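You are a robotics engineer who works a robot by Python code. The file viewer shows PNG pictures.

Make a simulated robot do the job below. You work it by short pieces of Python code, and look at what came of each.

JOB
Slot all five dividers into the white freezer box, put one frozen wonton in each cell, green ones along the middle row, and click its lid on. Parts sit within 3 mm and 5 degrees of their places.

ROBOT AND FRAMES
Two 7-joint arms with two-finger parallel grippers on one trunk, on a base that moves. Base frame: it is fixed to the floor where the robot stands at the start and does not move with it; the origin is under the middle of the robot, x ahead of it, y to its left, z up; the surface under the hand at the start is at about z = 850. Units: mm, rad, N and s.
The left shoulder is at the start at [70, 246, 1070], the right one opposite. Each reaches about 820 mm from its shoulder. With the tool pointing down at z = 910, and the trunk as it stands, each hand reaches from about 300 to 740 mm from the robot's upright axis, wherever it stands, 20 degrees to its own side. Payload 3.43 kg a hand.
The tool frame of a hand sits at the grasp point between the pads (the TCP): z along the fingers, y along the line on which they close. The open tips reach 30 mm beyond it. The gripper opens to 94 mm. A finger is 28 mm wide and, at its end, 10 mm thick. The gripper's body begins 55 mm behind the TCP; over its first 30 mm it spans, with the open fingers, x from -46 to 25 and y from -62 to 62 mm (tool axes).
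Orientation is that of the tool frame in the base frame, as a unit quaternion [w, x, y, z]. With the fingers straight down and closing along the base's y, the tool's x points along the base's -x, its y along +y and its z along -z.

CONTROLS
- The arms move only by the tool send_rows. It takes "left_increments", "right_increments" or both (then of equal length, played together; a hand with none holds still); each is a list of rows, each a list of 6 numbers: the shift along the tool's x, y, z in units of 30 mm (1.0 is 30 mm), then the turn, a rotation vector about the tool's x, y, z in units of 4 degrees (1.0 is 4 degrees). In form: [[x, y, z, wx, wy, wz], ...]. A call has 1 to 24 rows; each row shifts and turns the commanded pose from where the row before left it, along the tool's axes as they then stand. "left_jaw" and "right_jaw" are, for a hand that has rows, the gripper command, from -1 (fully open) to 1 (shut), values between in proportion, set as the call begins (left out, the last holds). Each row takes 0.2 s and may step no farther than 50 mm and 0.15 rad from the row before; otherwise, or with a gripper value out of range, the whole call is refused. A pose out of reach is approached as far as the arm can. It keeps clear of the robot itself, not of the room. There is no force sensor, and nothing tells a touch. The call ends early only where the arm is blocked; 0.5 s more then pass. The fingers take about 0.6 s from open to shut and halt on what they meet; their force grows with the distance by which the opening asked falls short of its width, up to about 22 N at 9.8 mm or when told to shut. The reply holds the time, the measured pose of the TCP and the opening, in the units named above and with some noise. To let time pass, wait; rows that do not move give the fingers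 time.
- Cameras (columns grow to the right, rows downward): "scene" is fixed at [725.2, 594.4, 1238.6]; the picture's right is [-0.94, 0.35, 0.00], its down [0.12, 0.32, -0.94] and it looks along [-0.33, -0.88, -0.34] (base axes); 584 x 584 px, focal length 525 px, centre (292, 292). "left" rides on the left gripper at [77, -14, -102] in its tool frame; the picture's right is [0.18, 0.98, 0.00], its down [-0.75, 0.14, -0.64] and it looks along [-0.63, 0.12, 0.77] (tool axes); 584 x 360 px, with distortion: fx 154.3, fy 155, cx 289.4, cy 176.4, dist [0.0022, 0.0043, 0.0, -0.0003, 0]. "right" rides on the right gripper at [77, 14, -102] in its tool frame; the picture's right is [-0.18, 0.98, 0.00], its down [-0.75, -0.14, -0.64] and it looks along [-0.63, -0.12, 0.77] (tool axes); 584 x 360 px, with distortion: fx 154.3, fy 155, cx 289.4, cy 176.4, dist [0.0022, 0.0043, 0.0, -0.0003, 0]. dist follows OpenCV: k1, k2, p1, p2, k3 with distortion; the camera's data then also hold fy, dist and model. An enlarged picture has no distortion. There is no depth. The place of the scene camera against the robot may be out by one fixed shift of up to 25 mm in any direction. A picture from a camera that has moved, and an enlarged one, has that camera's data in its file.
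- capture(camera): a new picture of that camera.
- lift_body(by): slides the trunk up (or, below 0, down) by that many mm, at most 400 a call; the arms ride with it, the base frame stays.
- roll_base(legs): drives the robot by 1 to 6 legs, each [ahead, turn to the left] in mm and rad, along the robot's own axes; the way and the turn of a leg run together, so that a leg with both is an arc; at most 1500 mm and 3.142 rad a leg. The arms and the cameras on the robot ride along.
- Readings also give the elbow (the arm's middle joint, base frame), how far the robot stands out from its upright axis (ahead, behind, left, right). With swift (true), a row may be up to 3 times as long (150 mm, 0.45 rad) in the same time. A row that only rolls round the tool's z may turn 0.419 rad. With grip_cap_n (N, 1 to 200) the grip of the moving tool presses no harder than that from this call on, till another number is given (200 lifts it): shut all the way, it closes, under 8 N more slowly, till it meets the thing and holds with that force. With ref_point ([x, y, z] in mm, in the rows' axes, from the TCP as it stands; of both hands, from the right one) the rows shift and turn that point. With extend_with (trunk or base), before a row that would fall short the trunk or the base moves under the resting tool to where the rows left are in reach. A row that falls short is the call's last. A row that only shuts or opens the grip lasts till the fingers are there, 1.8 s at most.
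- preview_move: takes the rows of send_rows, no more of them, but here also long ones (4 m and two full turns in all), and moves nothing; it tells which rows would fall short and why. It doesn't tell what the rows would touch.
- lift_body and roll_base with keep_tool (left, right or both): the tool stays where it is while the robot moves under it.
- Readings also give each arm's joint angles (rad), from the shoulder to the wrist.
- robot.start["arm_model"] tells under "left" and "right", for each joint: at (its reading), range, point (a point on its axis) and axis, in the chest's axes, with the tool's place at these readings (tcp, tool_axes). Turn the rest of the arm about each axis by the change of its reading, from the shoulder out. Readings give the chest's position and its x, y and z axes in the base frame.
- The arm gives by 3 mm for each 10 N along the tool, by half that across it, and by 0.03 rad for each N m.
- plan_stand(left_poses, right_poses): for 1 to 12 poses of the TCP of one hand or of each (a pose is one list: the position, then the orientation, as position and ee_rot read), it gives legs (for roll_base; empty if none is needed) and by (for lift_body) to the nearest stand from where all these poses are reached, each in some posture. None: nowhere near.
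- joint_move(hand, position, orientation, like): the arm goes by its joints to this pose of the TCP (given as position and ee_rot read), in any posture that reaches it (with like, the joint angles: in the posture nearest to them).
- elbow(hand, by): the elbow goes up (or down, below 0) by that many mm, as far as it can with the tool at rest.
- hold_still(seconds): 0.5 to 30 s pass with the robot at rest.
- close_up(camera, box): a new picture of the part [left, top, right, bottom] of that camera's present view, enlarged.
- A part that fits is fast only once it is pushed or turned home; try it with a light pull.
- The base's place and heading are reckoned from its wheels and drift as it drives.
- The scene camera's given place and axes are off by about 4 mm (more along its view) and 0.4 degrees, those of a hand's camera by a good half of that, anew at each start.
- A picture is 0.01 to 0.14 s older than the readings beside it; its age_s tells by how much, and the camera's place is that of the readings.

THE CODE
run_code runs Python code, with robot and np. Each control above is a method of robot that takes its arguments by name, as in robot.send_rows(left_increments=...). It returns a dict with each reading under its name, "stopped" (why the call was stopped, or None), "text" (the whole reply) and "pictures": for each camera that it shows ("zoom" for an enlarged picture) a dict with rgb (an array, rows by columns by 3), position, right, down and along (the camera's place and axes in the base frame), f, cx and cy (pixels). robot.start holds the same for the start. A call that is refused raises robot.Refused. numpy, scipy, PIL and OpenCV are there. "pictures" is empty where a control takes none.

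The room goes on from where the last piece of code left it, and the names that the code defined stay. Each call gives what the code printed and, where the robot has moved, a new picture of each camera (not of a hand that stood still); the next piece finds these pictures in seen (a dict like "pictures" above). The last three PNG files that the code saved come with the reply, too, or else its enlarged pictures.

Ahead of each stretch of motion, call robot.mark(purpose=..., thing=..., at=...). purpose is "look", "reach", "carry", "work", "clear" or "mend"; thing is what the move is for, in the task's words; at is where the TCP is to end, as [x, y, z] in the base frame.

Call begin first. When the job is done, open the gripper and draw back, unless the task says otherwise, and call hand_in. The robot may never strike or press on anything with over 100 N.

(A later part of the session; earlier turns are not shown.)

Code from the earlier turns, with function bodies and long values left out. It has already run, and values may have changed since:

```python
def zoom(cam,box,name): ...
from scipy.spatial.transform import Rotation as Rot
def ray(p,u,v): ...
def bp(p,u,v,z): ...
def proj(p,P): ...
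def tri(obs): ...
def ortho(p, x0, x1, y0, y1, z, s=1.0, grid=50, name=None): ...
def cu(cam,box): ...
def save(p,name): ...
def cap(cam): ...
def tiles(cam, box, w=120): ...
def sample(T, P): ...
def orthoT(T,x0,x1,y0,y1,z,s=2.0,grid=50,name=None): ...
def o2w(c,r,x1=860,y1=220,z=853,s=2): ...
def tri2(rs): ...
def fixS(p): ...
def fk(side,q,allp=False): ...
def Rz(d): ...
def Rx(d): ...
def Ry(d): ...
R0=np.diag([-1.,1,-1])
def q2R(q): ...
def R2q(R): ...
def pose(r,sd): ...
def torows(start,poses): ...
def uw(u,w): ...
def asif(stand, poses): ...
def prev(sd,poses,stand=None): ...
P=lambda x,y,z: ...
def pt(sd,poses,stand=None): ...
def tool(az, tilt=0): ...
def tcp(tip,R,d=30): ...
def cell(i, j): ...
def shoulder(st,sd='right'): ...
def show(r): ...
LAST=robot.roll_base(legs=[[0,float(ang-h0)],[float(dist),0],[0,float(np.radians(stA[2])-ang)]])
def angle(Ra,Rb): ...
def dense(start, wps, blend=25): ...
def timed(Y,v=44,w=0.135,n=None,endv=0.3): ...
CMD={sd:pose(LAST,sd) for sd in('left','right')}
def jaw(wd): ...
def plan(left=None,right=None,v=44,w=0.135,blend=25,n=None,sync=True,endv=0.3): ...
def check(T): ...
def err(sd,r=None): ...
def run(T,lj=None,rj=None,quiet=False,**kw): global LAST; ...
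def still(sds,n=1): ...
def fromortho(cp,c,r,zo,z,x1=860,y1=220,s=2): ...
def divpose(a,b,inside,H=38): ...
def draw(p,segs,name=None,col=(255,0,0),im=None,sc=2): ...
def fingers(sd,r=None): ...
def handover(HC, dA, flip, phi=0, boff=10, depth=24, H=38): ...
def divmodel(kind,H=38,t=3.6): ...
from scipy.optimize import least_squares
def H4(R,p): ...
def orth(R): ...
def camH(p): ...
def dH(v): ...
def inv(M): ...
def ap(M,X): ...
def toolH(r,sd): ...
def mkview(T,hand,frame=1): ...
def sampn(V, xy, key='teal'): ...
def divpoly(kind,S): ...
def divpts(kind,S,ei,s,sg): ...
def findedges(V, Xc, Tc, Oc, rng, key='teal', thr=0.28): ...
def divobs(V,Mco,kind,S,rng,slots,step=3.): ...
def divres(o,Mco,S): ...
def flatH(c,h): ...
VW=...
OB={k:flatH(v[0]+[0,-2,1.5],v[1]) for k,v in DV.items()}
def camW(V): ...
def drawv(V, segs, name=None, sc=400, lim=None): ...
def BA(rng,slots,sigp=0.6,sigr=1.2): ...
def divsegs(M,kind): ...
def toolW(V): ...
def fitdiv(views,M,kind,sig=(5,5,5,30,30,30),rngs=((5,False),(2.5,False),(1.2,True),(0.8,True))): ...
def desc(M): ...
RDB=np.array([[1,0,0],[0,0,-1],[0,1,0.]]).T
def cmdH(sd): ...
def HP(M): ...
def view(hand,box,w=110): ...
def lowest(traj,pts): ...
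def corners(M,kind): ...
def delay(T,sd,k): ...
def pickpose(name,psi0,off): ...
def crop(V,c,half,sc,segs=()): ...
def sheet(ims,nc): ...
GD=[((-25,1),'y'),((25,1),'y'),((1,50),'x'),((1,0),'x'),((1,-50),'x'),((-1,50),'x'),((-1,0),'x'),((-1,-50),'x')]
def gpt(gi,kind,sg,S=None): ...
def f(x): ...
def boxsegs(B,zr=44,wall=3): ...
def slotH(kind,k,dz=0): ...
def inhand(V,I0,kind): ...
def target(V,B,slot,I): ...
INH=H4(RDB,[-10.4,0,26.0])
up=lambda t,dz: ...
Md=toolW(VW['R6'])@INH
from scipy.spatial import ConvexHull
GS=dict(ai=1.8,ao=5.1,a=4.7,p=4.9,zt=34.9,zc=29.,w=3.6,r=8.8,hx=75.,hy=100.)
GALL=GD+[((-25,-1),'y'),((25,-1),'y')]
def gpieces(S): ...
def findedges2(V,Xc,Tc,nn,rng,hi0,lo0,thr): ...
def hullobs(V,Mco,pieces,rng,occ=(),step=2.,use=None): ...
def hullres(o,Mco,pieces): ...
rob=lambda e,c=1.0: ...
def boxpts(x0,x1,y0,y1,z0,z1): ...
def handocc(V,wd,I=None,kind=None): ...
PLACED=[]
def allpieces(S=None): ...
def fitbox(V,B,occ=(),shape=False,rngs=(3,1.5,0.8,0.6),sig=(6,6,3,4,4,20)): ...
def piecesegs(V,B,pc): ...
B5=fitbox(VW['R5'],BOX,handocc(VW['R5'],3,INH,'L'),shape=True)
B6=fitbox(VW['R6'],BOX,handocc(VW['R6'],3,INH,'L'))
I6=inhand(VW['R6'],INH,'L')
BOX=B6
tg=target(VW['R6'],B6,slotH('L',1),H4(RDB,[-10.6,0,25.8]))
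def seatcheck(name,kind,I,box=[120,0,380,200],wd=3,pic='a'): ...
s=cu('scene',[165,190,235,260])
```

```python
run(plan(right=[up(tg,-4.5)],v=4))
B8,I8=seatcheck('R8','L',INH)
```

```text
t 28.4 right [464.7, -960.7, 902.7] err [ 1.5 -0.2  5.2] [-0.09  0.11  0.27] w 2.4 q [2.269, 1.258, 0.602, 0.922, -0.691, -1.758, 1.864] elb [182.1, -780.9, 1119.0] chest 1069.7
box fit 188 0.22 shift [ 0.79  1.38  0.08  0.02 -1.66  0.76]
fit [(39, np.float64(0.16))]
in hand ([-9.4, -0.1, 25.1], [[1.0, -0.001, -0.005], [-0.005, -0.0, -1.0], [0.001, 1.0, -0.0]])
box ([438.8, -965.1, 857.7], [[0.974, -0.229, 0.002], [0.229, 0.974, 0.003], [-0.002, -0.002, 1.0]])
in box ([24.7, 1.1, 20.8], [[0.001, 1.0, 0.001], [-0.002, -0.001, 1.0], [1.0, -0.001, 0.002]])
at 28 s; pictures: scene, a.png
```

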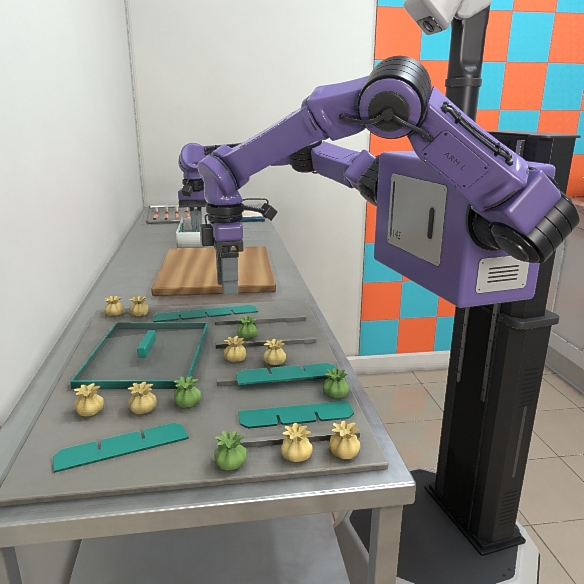

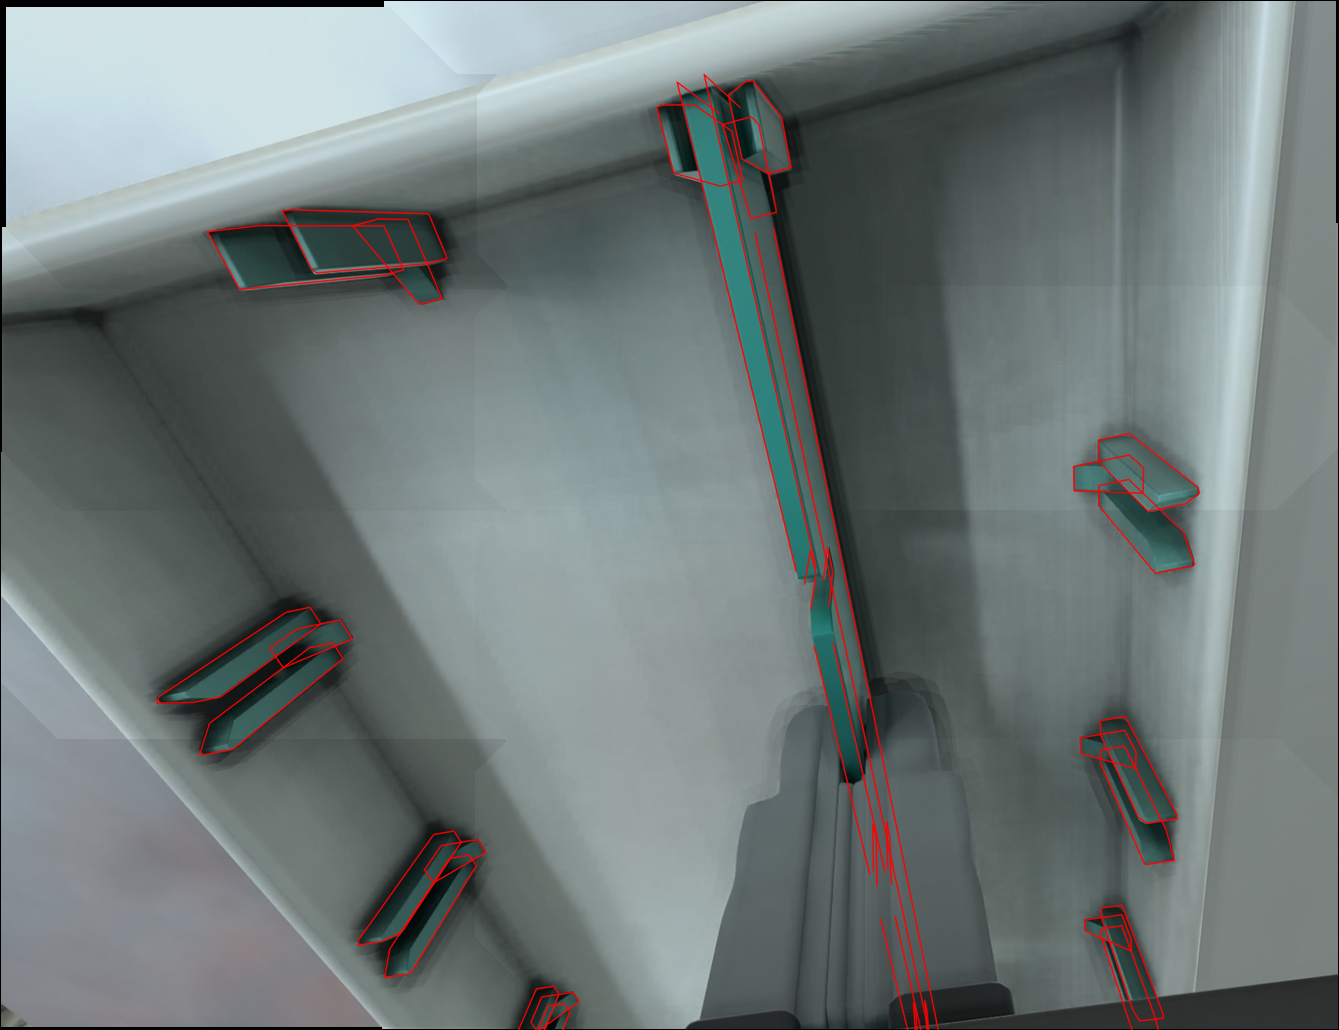

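```python
run(plan(right=[up(tg,-8.5)],v=4))
INH=H4(RDB,[-10.4,0,26.0])
def quick(name,kind,I,box=[120,0,380,200],wd=3):
    V=VW[name]=view('right',box)
    B=fitbox(V,BOX,handocc(V,wd,I,kind))
    print('box',desc(B));print('in box',desc(inv(B)@toolW(V)@I))
    return V,B
V,B=quick('R9','L',INH)
ims=[crop(VW[v],c,0.1,2000,divsegs(toolW(VW[v])@INH,'L')) for c in((-0.17,-0.97),(-0.06,-0.4)) for v in('R7','R8','R9')]
save(sheet(ims,3),'a')
```

```text
t 29.0 right [464.6, -960.5, 902.6] err [1.4 0.  9.1] [-0.25  0.13  0.2 ] w 2.4 q [2.269, 1.26, 0.599, 0.925, -0.698, -1.749, 1.864] elb [182.1, -780.9, 1119.0] chest 1070.1
box fit 195 0.23 shift [-0.46  0.85 -0.29 -1.67 -0.63  1.22]
box ([437.5, -965.3, 857.4], [[0.974, -0.228, 0.001], [0.228, 0.974, 0.001], [-0.001, -0.001, 1.0]])
in box ([24.8, 0.2, 19.9], [[0.002, 1.0, -0.009], [-0.006, 0.009, 1.0], [1.0, -0.002, 0.006]])
at 29 s; pictures: scene, a.png
```

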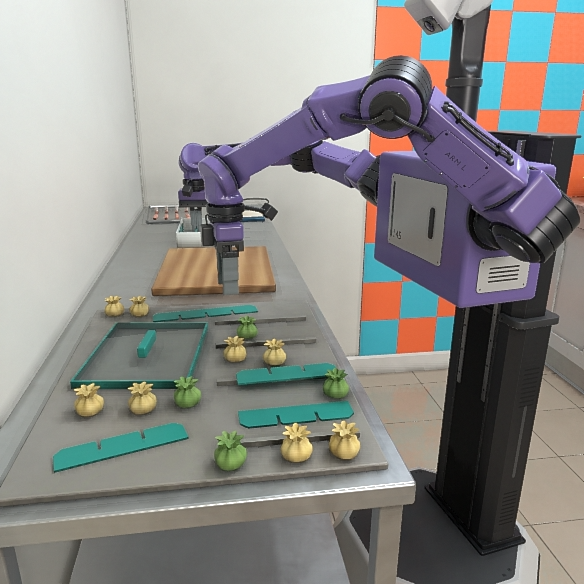

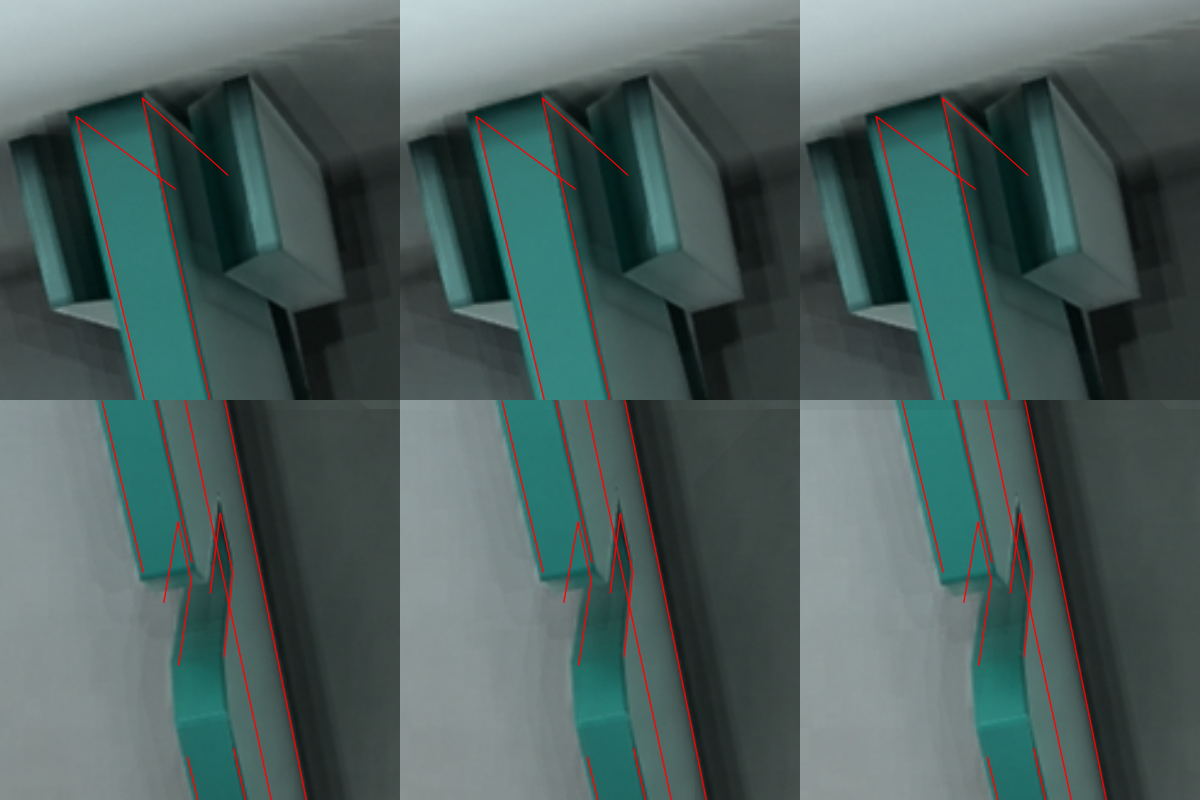

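```python
run(plan(right=[up(tg,2.8)],v=6))
V,B=quick('R10','L',INH)
ims=[crop(VW[v],c,0.1,2000,divsegs(toolW(VW[v])@INH,'L')) for c in((-0.17,-0.97),) for v in('R9','R10')]
save(sheet(ims,2),'a')
s=cu('scene',[165,190,235,260]);save(s,'b')
```

```text
t 30.1 right [464.9, -959.6, 905.1] err [1.7 0.9 0.3] [-0.07  0.27  0.36] w 2.4 q [2.286, 1.262, 0.593, 0.932, -0.696, -1.765, 1.874] elb [181.6, -781.9, 1119.5] chest 1070.0
box fit 192 0.23 shift [ 0.38  1.92 -0.21 -0.32 -2.91  2.25]
box ([438.6, -964.5, 857.4], [[0.974, -0.227, 0.003], [0.227, 0.974, 0.003], [-0.003, -0.002, 1.0]])
in box ([25.4, 0.1, 21.0], [[0.001, 1.0, -0.006], [-0.0, 0.006, 1.0], [1.0, -0.001, 0.0]])
at 30 s; pictures: scene, a.png, b.png
```

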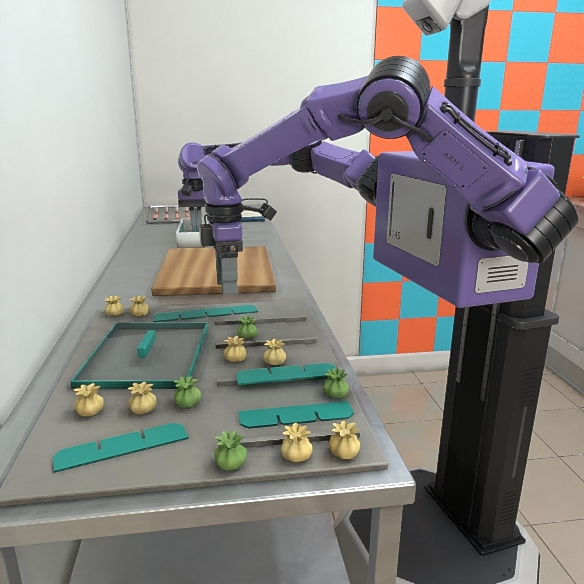

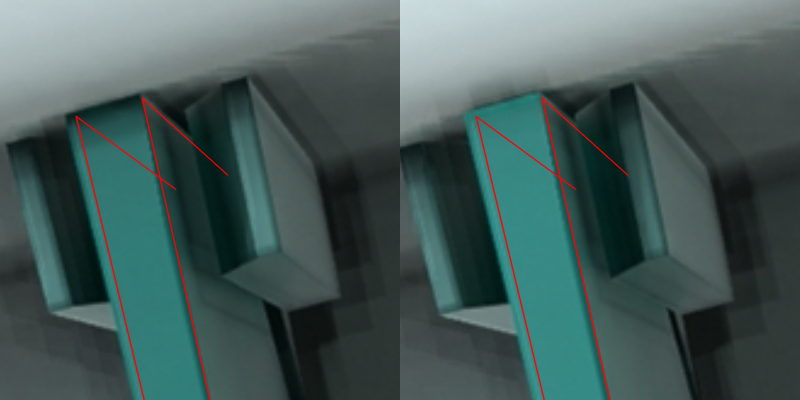

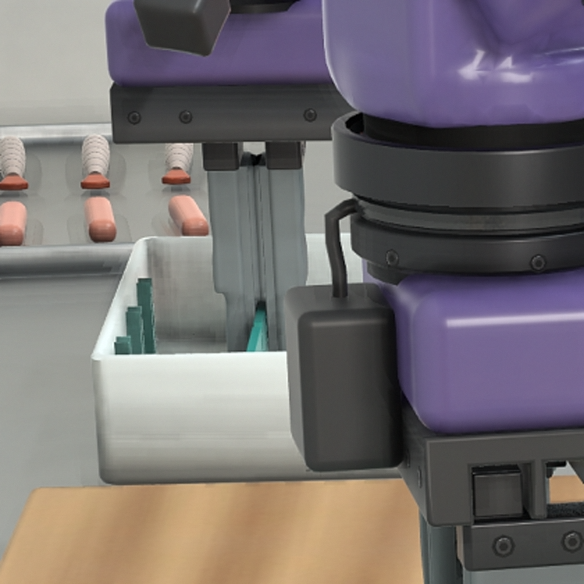

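```python
run(plan(right=[up(tg,-3)],v=6))
robot.mark(purpose='clear',thing='long divider',at=[float(v) for v in up(tg,70)[0]])
run(still(['right']),rj=24)
PLACED=[('L',1)]
BOX=H4(Rz(-13.2),[438.2,-965.3,857.3])
V=VW['R11']=view('right',[120,0,380,200])
B=fitbox(V,BOX,handocc(V,24))
drawv(V,piecesegs(V,B,allpieces()),'a',800)
V=VW['L5'];M=fitdiv([V],OB['L2'],'L',sig=(3,3,2,1,1,10),rngs=((2.5,False),(1.2,True),(0.8,True)))
print(desc(M),desc(OB['L2']));print(desc(inv(toolW(V))@M))
```

```text
t 30.8 right [464.3, -959.3, 902.9] err [1.1 1.2 3.9] [-0.41  0.15  0.2 ] w 2.4 q [2.279, 1.258, 0.592, 0.932, -0.698, -1.751, 1.868] elb [181.6, -781.9, 1119.5] chest 1070.1
t 31.6 right [464.3, -958.5, 900.4] err [1.1 2.  1.4] [-0.02  0.02  0.2 ] w 23.3 q [2.278, 1.265, 0.592, 0.934, -0.696, -1.745, 1.864] elb [180.4, -781.2, 1116.7] chest 1071.1
box fit 237 0.35 shift [-0.47 -0.72  0.07  2.2   4.58 -0.65]
fit [(199, np.float64(0.13))]
([559.7, -334.9, 859.5], [[0.997, -0.073, -0.0], [0.073, 0.997, 0.0], [0.0, -0.0, 1.0]]) ([559.6, -336.5, 860.8], [[0.997, -0.074, 0.0], [0.074, 0.997, 0.0], [0.0, 0.0, 1.0]])
([-41.8, 0.6, 76.3], [[-1.0, -0.001, 0.002], [-0.001, 1.0, -0.004], [-0.002, -0.004, -1.0]])
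at 32 s; pictures: scene, right, a.png
```

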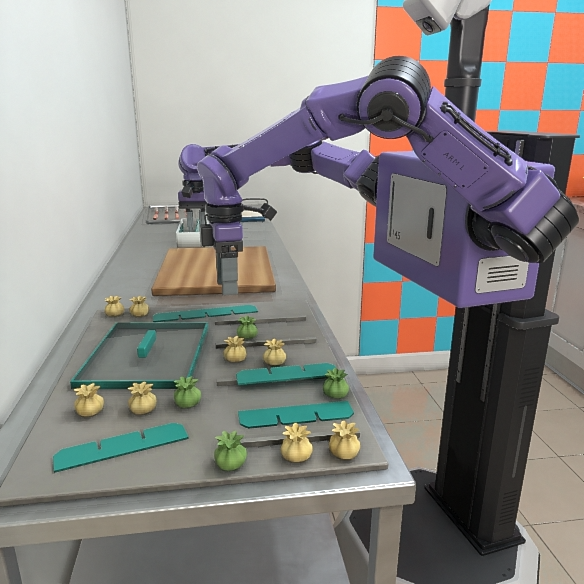

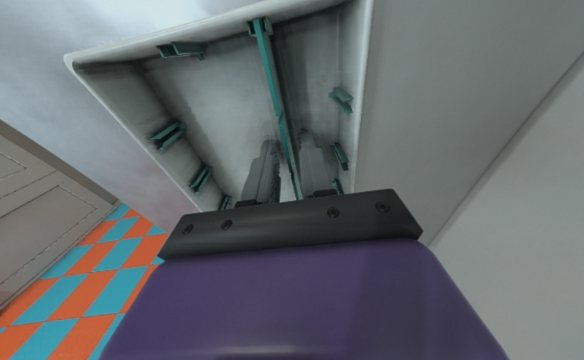

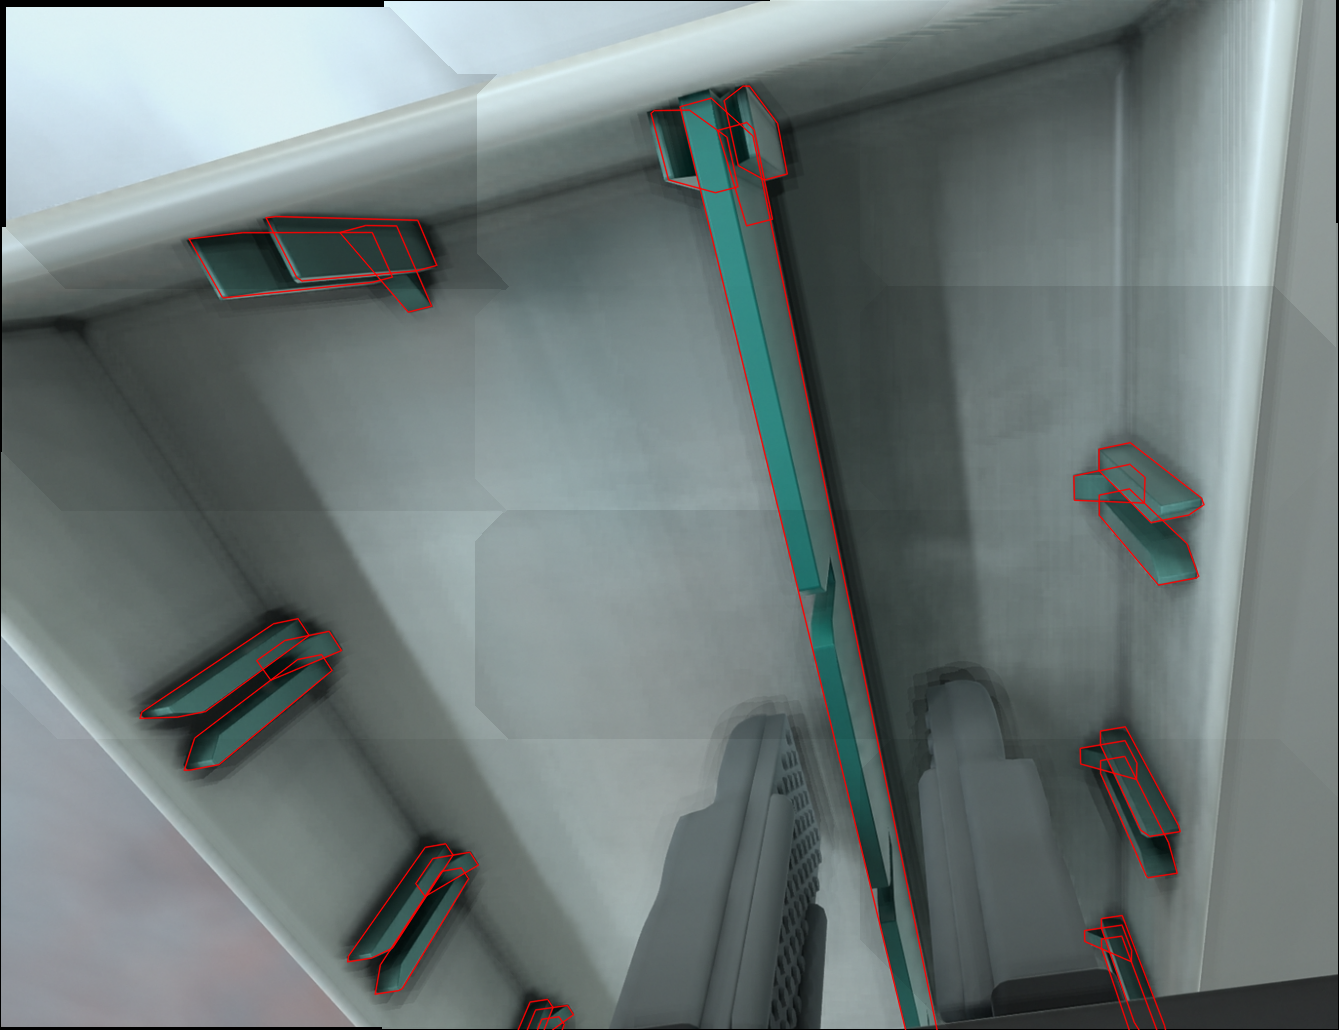

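```python
def pickdown(V,M,off,extra=1.2,below=None):
    # returns the commanded grasp pose for the left hand; off: divider centre along tool x
    D=inv(toolW(V))@M
    sg=np.sign(D[1,1]);yaw=np.arctan2(-D[0,1]*sg,D[1,1]*sg)
    Rr=Rot.from_rotvec([0,0,yaw]).as_matrix()
    zt=30-1.5-extra if below is None else 30-below
    rel=H4(Rr,D[:3,3]-Rr@[off,0,zt])
    return HP(cmdH('left')@rel),sg>0
tgL,flip=pickdown(V,M,-42);print(tgL[0],flip)
robot.mark(purpose='reach',thing='long divider',at=[float(v) for v in tgL[0]])
run(plan(left=[up(tgL,20),tgL],v=18,blend=5,endv=0.15))
run(still(['left']),lj=0)
V=VW['L6']=view('left',[230,0,380,205])
dA0=H4(np.diag([-1.,1,-1]),[-42,0,28.5])
Md=fitdiv([V],toolW(V)@dA0,'L',sig=(3,1,2,10,10,10),rngs=((2.5,False),(1.2,True),(0.8,True)));print(desc(inv(toolW(V))@Md))
s=cu('scene',[190,260,270,340]);save(s,'b');drawv(V,divsegs(Md,'L'),'a',700)
```

```text
[ 517.55125733 -332.7662679   885.9900495 ] True
t 33.0 left [518.5, -332.0, 889.6] err [0.9 0.8 3.6] [-0.12 -0.22  0.19] w 54.2 q [2.265, -0.192, 0.738, 1.381, -0.194, -1.199, 1.211] elb [330.6, -98.2, 1232.9] chest 1069.6
t 33.8 left [518.1, -332.0, 889.5] err [0.5 0.8 3.5] [ 0.23 -0.01  0.19] w 37.5 q [2.264, -0.194, 0.738, 1.377, -0.19, -1.206, 1.213] elb [331.1, -96.4, 1230.3] chest 1069.5
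fit [(67, np.float64(0.12))]
([-41.8, 0.9, 30.1], [[-1.0, 0.017, 0.005], [0.017, 1.0, 0.001], [-0.005, 0.001, -1.0]])
at 34 s; pictures: scene, left, b.png, a.png
```

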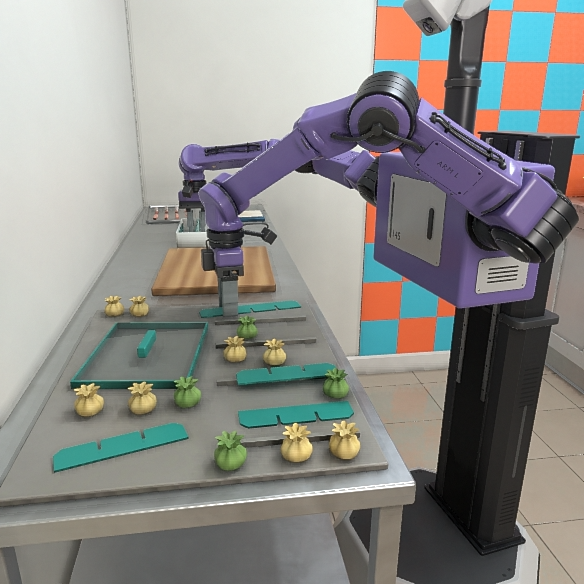

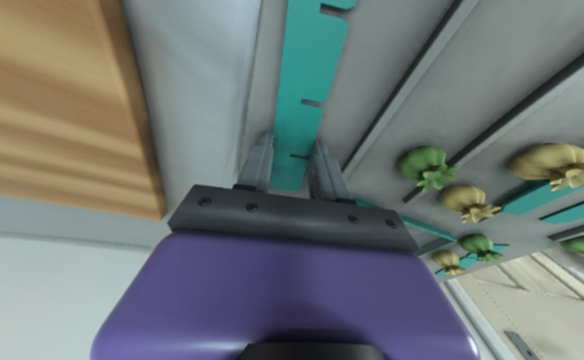

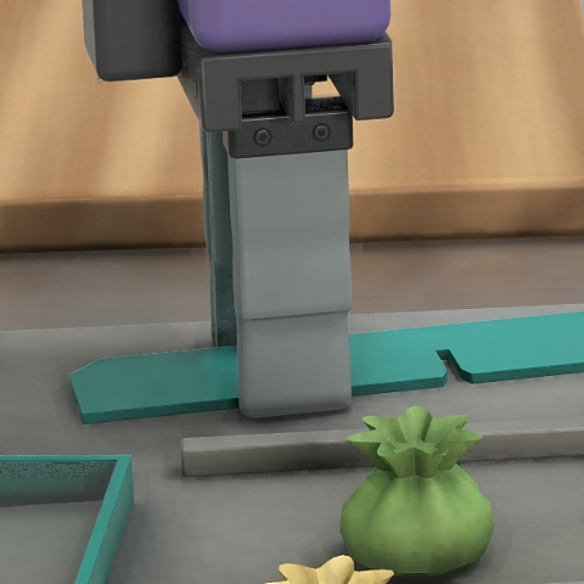

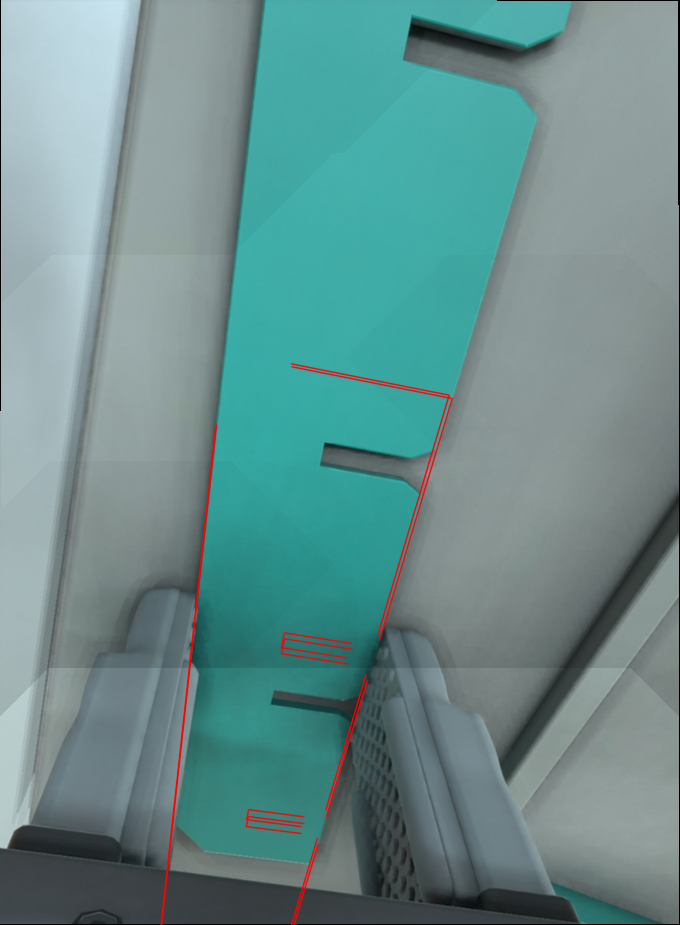

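```python
best=None
for x in (38,41,44,47):
    Md=fitdiv([V],toolW(V)@H4(np.diag([-1.,1,-1]),[x,0,29]),'L',sig=(4,1,2,10,10,10),rngs=((2.5,True),(1.2,True),(0.8,True)));print(desc(inv(toolW(V))@Md))
drawv(V,divsegs(Md,'L'),'a',700)
s=cu('scene',[150,250,330,350]);save(s,'b')
print(LAST['text'])
```

```text
fit [(103, np.float64(0.09))]
([37.9, -0.4, 29.6], [[-1.0, 0.015, 0.002], [0.015, 1.0, 0.0], [-0.002, 0.0, -1.0]])
fit [(107, np.float64(0.08))]
([40.9, -0.5, 29.6], [[-1.0, 0.015, 0.001], [0.015, 1.0, 0.0], [-0.001, 0.0, -1.0]])
fit [(167, np.float64(0.17))]
([45.5, -0.5, 29.7], [[-1.0, 0.015, 0.003], [0.015, 1.0, -0.002], [-0.003, -0.001, -1.0]])
fit [(168, np.float64(0.17))]
([45.5, -0.5, 29.7], [[-1.0, 0.016, 0.003], [0.016, 1.0, -0.001], [-0.003, -0.001, -1.0]])
t: 33.8
left_position: [518.1, -332.0, 889.5]
left_ee_rot: [0.0, 0.036, 0.999, 0.002]
left_gripper_width: 37.5
left_joint angles: [2.264, -0.194, 0.738, 1.377, -0.19, -1.206, 1.213]
left_elbow: [331.1, -96.4, 1230.3]
right_position: [464.3, -960.0, 898.4]
right_ee_rot: [0.003, 0.784, 0.621, 0.001]
right_gripper_width: 23.3
right_joint angles: [2.281, 1.265, 0.592, 0.934, -0.696, -1.749, 1.864]
right_elbow: [179.4, -783.4, 1118.6]
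left joints allow a turn about the tool's z of: [5.236, -0.698]
trunk travel left (down, up): [-650.0, 190.0]
robot x, y, heading: [28.4, -260.4, -0.022]
stands out: [546.0, 272.0, 310.0, 744.0]
chest position: [28.7, -260.9, 1069.5]
chest axes: [[0.9997, -0.0253, 0.0006], [0.0253, 0.9997, 0.0002], [-0.0006, -0.0002, 1.0]]
at 34 s; pictures: a.png, b.png
```

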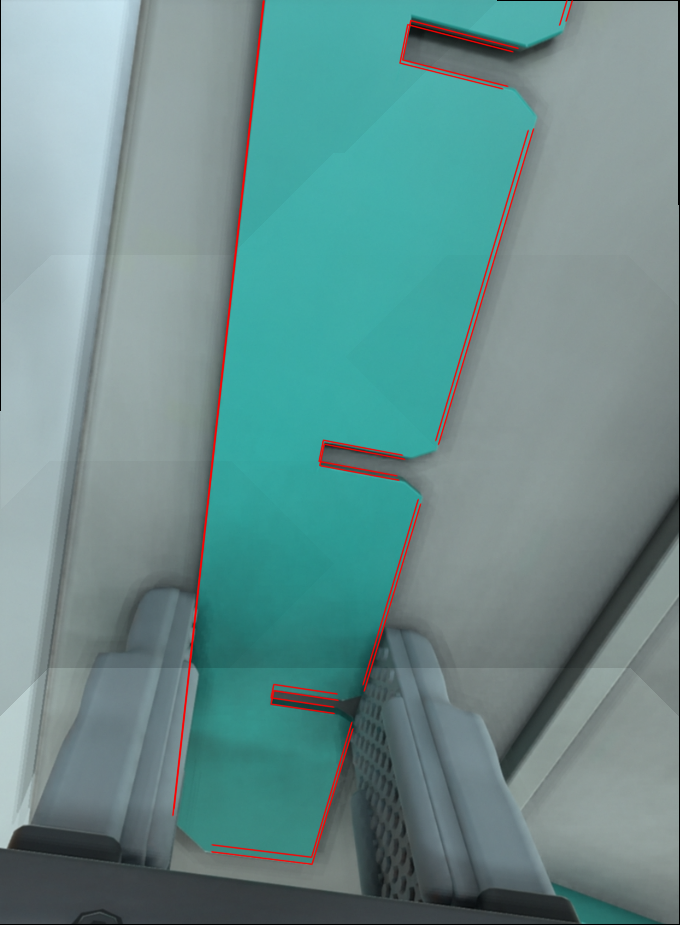

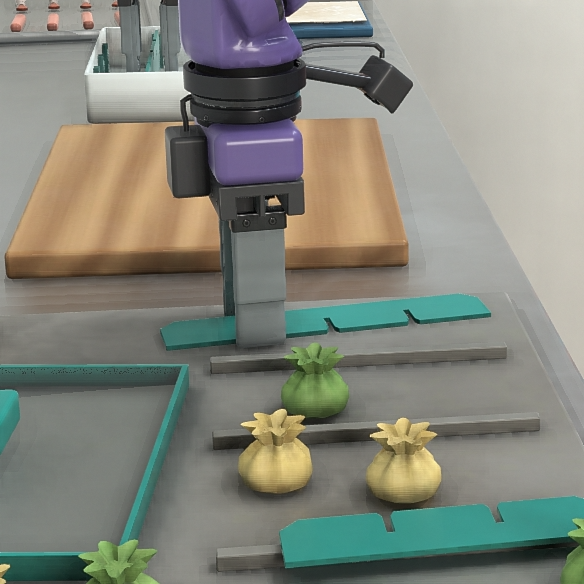

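```python
robot.mark(purpose='carry',thing='long divider',at=[435,-302,1000])
run(plan(left=[up(CMD['left'],24)],v=8))
V=VW['L7']=view('left',[230,0,380,205])
Md=fitdiv([V],toolW(V)@H4(np.diag([-1.,1,-1]),[45.5,0,29.6]),'L',sig=(4,1,2,30,60,20),rngs=((4,False),(2.5,True),(1.2,True),(0.8,True)));print(desc(inv(toolW(V))@Md))
s=cu('scene',[190,250,310,350]);save(s,'b');drawv(V,divsegs(Md,'L'),'a',700)
```

```text
t 35.4 left [516.9, -331.8, 912.3] err [-0.7  1.   2.3] [0.   0.   0.08] w 37.5 q [2.304, -0.18, 0.754, 1.375, -0.155, -1.257, 1.22] elb [327.6, -91.9, 1239.8] chest 1069.3
fit [(167, np.float64(0.13))]
([45.6, -0.5, 29.7], [[-1.0, 0.015, 0.002], [0.015, 1.0, -0.001], [-0.002, -0.0, -1.0]])
at 35 s; pictures: scene, left, b.png, a.png
```

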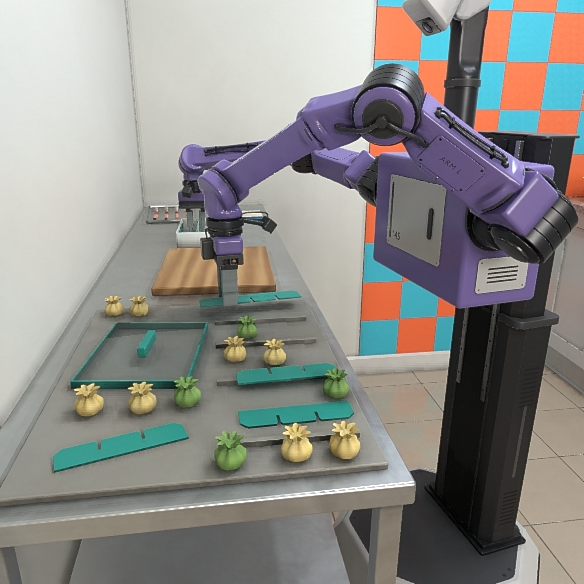

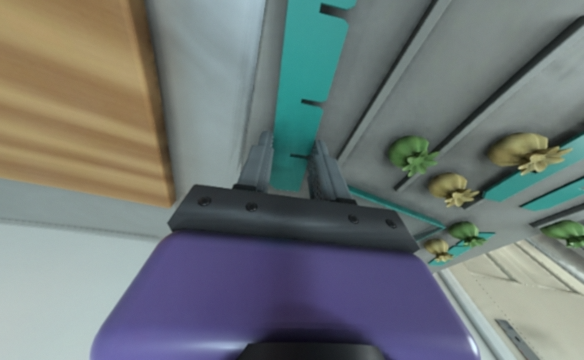

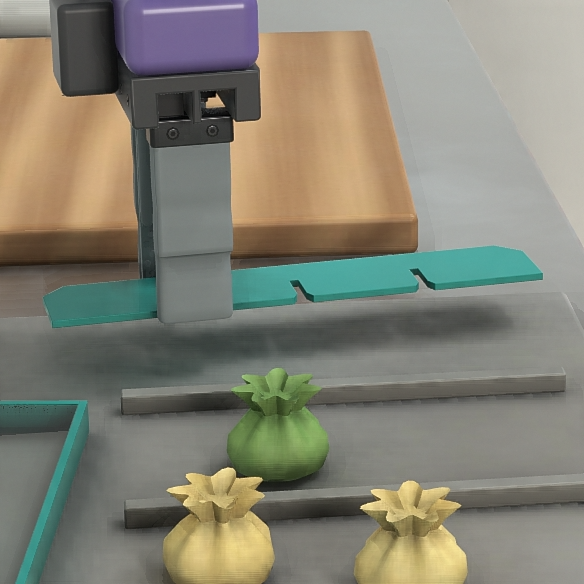

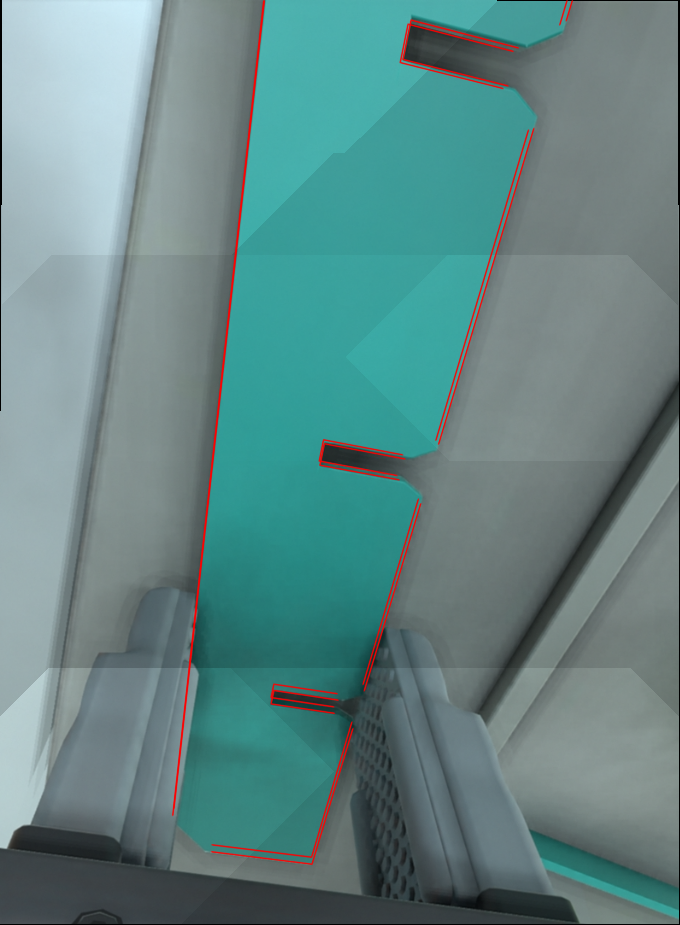

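```python
def yawof(R): return np.degrees(np.arctan2(-R[1,0],-R[0,0]))
def plan_handover(dA,flip,psi_now,HC,phi=0,boff=0,lift=35,rlift=62):
    hA,hB=handover(HC,dA,flip,phi=phi,boff=boff,depth=22)
    psi1=phi-180 if flip else phi
    p0,Rl=CMD['left'];p1=p0+[0,0,lift];wl=[(p1,Rz(psi_now+(psi1-psi_now)*0.03)@R0)]
    for s in np.linspace(0,1,7)[1:]:
        ts=np.clip((s-0.25)/0.75,0,1)
        wl.append((p1+(hA[0]-p1)*(1-(1-s)**1.6),Rz(phi)@Rx(-45*ts)@Rz(psi_now+(psi1-psi_now)*(0.03+0.97*s)-phi)@R0))
    assert angle(wl[-1][1],hA[1])<1e-6
    preB=(hB[0]-48*hB[1][:,2],hB[1])
    pr,Rr=CMD['right']
    wr=[(pr+[0,0,rlift],Rr),(preB[0]+[0,-130,10],Rz(phi+(yawof(Rr)-phi)*0.2)@Rx(32)@R0),preB]
    TLs=plan(left=wl,w=0.145,blend=12)['left'];TRs=plan(right=wr,w=0.14,v=47,blend=20)['right']
    N=max(len(TLs),len(TRs))
    T={'left':plan(left=wl,w=0.145,blend=12,n=N)['left'],'right':plan(right=wr,w=0.14,v=47,blend=20,n=N)['right']}
    return T,hA,hB
def boxcloud(x0,x1,y0,y1,z0,z1,st=10):
    g=lambda a,b:np.linspace(a,b,max(2,int((b-a)/st)+1))
    return np.stack(np.meshgrid(g(x0,x1),g(y0,y1),g(z0,z1)),-1).reshape(-1,3)
def handcloud(wd,sd):
    cy=-14 if sd=='left' else 14
    return np.vstack([boxcloud(-14,14,wd/2,wd/2+13,-55,31),boxcloud(-14,14,-wd/2-13,-wd/2,-55,31),boxcloud(-46,28,-55,55,-110,-55,20),boxcloud(55,105,cy-20,cy+20,-140,-95,20)])
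from scipy.spatial import cKDTree
def gaps(T,A,Bc):
    return [int(cKDTree(ap(H4(l[1],l[0]),A)).query(ap(H4(r[1],r[0]),Bc))[0].min()) for l,r in zip(T['left'],T['right'])]
dA=P(45.6,0,29.7)
T,hA,hB=plan_handover(dA,True,yawof(CMD['left'][1]),P(520,-330,975),phi=0,boff=0)
dc=boxcloud(dA[0]-100,dA[0]+100,-19,19,28,31)
print(check(T));print(gaps(T,np.vstack([handcloud(38,'left'),dc]),handcloud(24,'right')));print(lowest(T['left'],dc),lowest(T['right'],handcloud(24,'right')))
print(check({k:v+[v[-1] if k=='left' else hB] for k,v in T.items()}))
```

```text
(24, 'every row is in reach')
[469, 464, 447, 419, 392, 369, 348, 330, 315, 303, 292, 281, 252, 224, 198, 175, 155, 137, 110, 85, 60, 39, 27, 21]
[901, 916, 920, 923, 926, 926, 926, 926, 923, 919, 915, 911, 907, 904, 903, 903, 905, 909, 915, 923, 933, 945, 954, 960] [882, 907, 931, 935, 939, 943, 947, 951, 955, 959, 963, 968, 972, 977, 981, 986, 991, 996, 996, 994, 992, 990, 989, 988]
(25, 'every row is in reach')
at 35 s; pictures: scene
```

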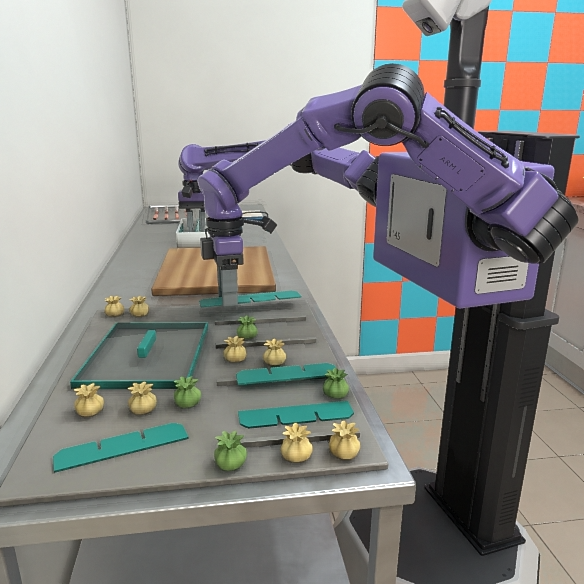

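```python
T,hA,hB=plan_handover(dA,True,yawof(CMD['left'][1]),P(520,-330,1000),phi=0,boff=0,lift=55)
ck=check(T);gp=gaps(T,np.vstack([handcloud(38,'left'),dc]),handcloud(24,'right'));lw=lowest(T['left'],dc);print(ck,min(gp),lw)
assert ck[1]=='every row is in reach' and min(gp)>15
robot.mark(purpose='carry',thing='long divider',at=[float(v) for v in hA[0]])
run(T,rj=26)
def measure_handover(kind,IA,tag):
    VR=VW['R'+tag]=view('right',[215,0,345,195]);VL=VW['L'+tag]=view('left',[245,0,360,200])
    MA=fitdiv([VL],toolW(VL)@IA,kind,sig=(4,1,2,20,20,20),rngs=((2.5,False),(1.2,True),(0.8,True)));print('in A',desc(inv(toolW(VL))@MA))
    Md=fitdiv([VL,VR],MA,kind,sig=(3,3,3,15,15,15),rngs=((3,False),(1.5,False),(1.0,True),(0.8,True)))
    TB=toolW(VR);D=inv(TB)@Md
    if D[0,0]<0: D=D@H4(np.diag([-1.,1,-1]),[0,0,0])
    print('in B',desc(D))
    drawv(VR,divsegs(Md,kind),'a',700);drawv(VL,divsegs(Md,kind),'b',600)
    return D
IA=inv(toolW(V))@Md
D=measure_handover('L',IA,'12')
```

```text
(24, 'every row is in reach') 21 [901, 935, 939, 943, 947, 948, 948, 948, 946, 942, 939, 935, 931, 929, 927, 927, 929, 933, 939, 947, 957, 969, 979, 985]
t 40.7 left [474.8, -308.3, 1021.8] err [0.4 0.7 0.8] [-0.28  0.15  0.06] w 37.7 q [1.682, 0.668, 1.693, 1.908, -0.864, -1.134, -1.613] elb [352.1, 133.0, 1099.2] chest 1071.3
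t 40.7 right [521.2, -382.9, 1053.7] err [1.2 0.1 0.7] [-0.18  0.42  0.18] w 25.7 q [2.192, 0.902, 1.133, 1.758, -0.208, -1.267, 0.934] elb [257.6, -724.1, 1177.9] chest 1071.3
fit [(138, np.float64(0.22))]
in A ([45.5, -0.4, 30.3], [[-1.0, 0.014, -0.003], [0.014, 1.0, -0.013], [0.003, -0.013, -1.0]])
fit [(134, np.float64(0.87)), (119, np.float64(0.26))]
in B ([-0.8, 1.5, 75.1], [[1.0, -0.001, -0.009], [-0.009, -0.011, -1.0], [0.001, 1.0, -0.011]])
at 41 s; pictures: scene, right, left, a.png, b.png
```

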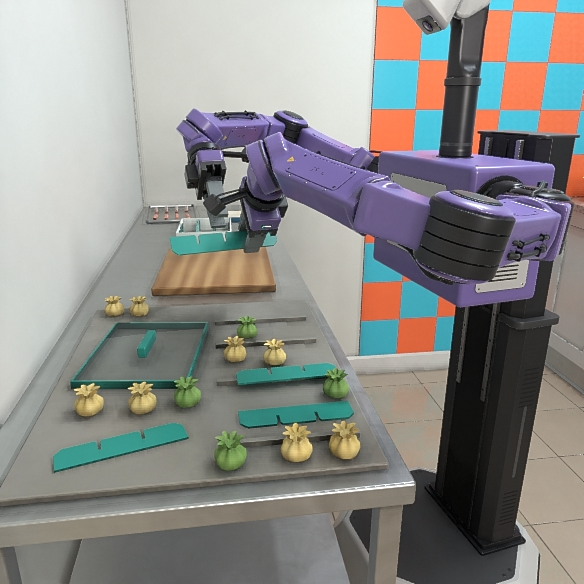

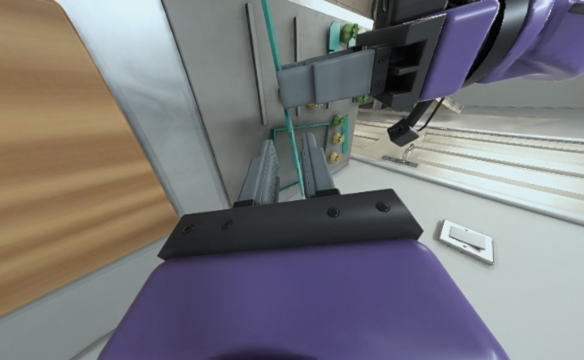

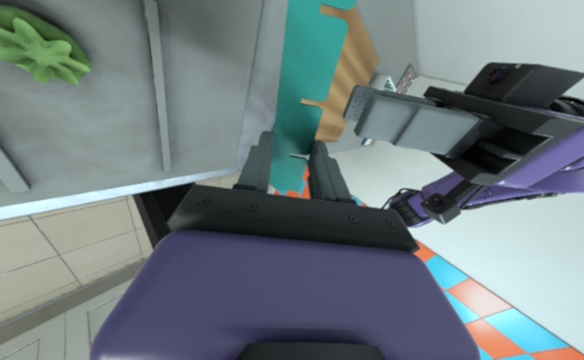

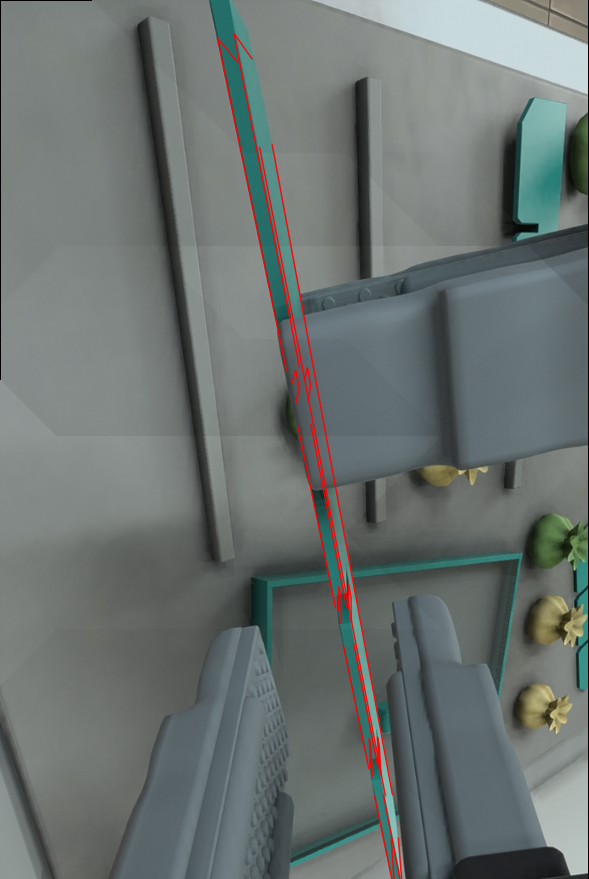

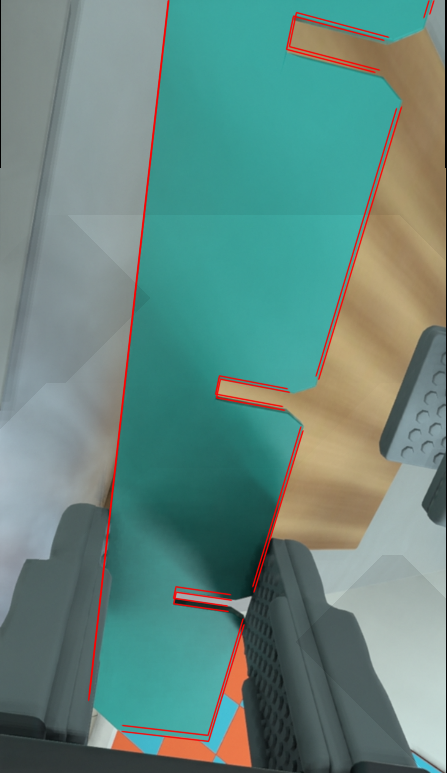

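```python
VR=VW['R12'];TB=toolW(VR)
def npos(V,X):
    c=ap(inv(camW(V)),np.atleast_2d(X));return (c[:,:2]/c[:,2:])[0]
ims=[]
for dx in (0,3,6):
    Mx=TB@D@H4(np.eye(3),[dx,0,0])
    segs=[ap(Mx,[[l,19,-1.5],[l,19,1.5]]) for s in(-50,0,50) for l in(s-4,s+4)]+[ap(Mx,[[99.5,19,-1.5],[99.5,19,1.5]])]
    ims+=[crop(VR,npos(VR,ap(TB@D,[l,19,0])),0.075,2400,segs) for l in(-47,3,97)]
save(sheet(ims,3),'a')
```

```text
at 41 s; pictures: a.png
```

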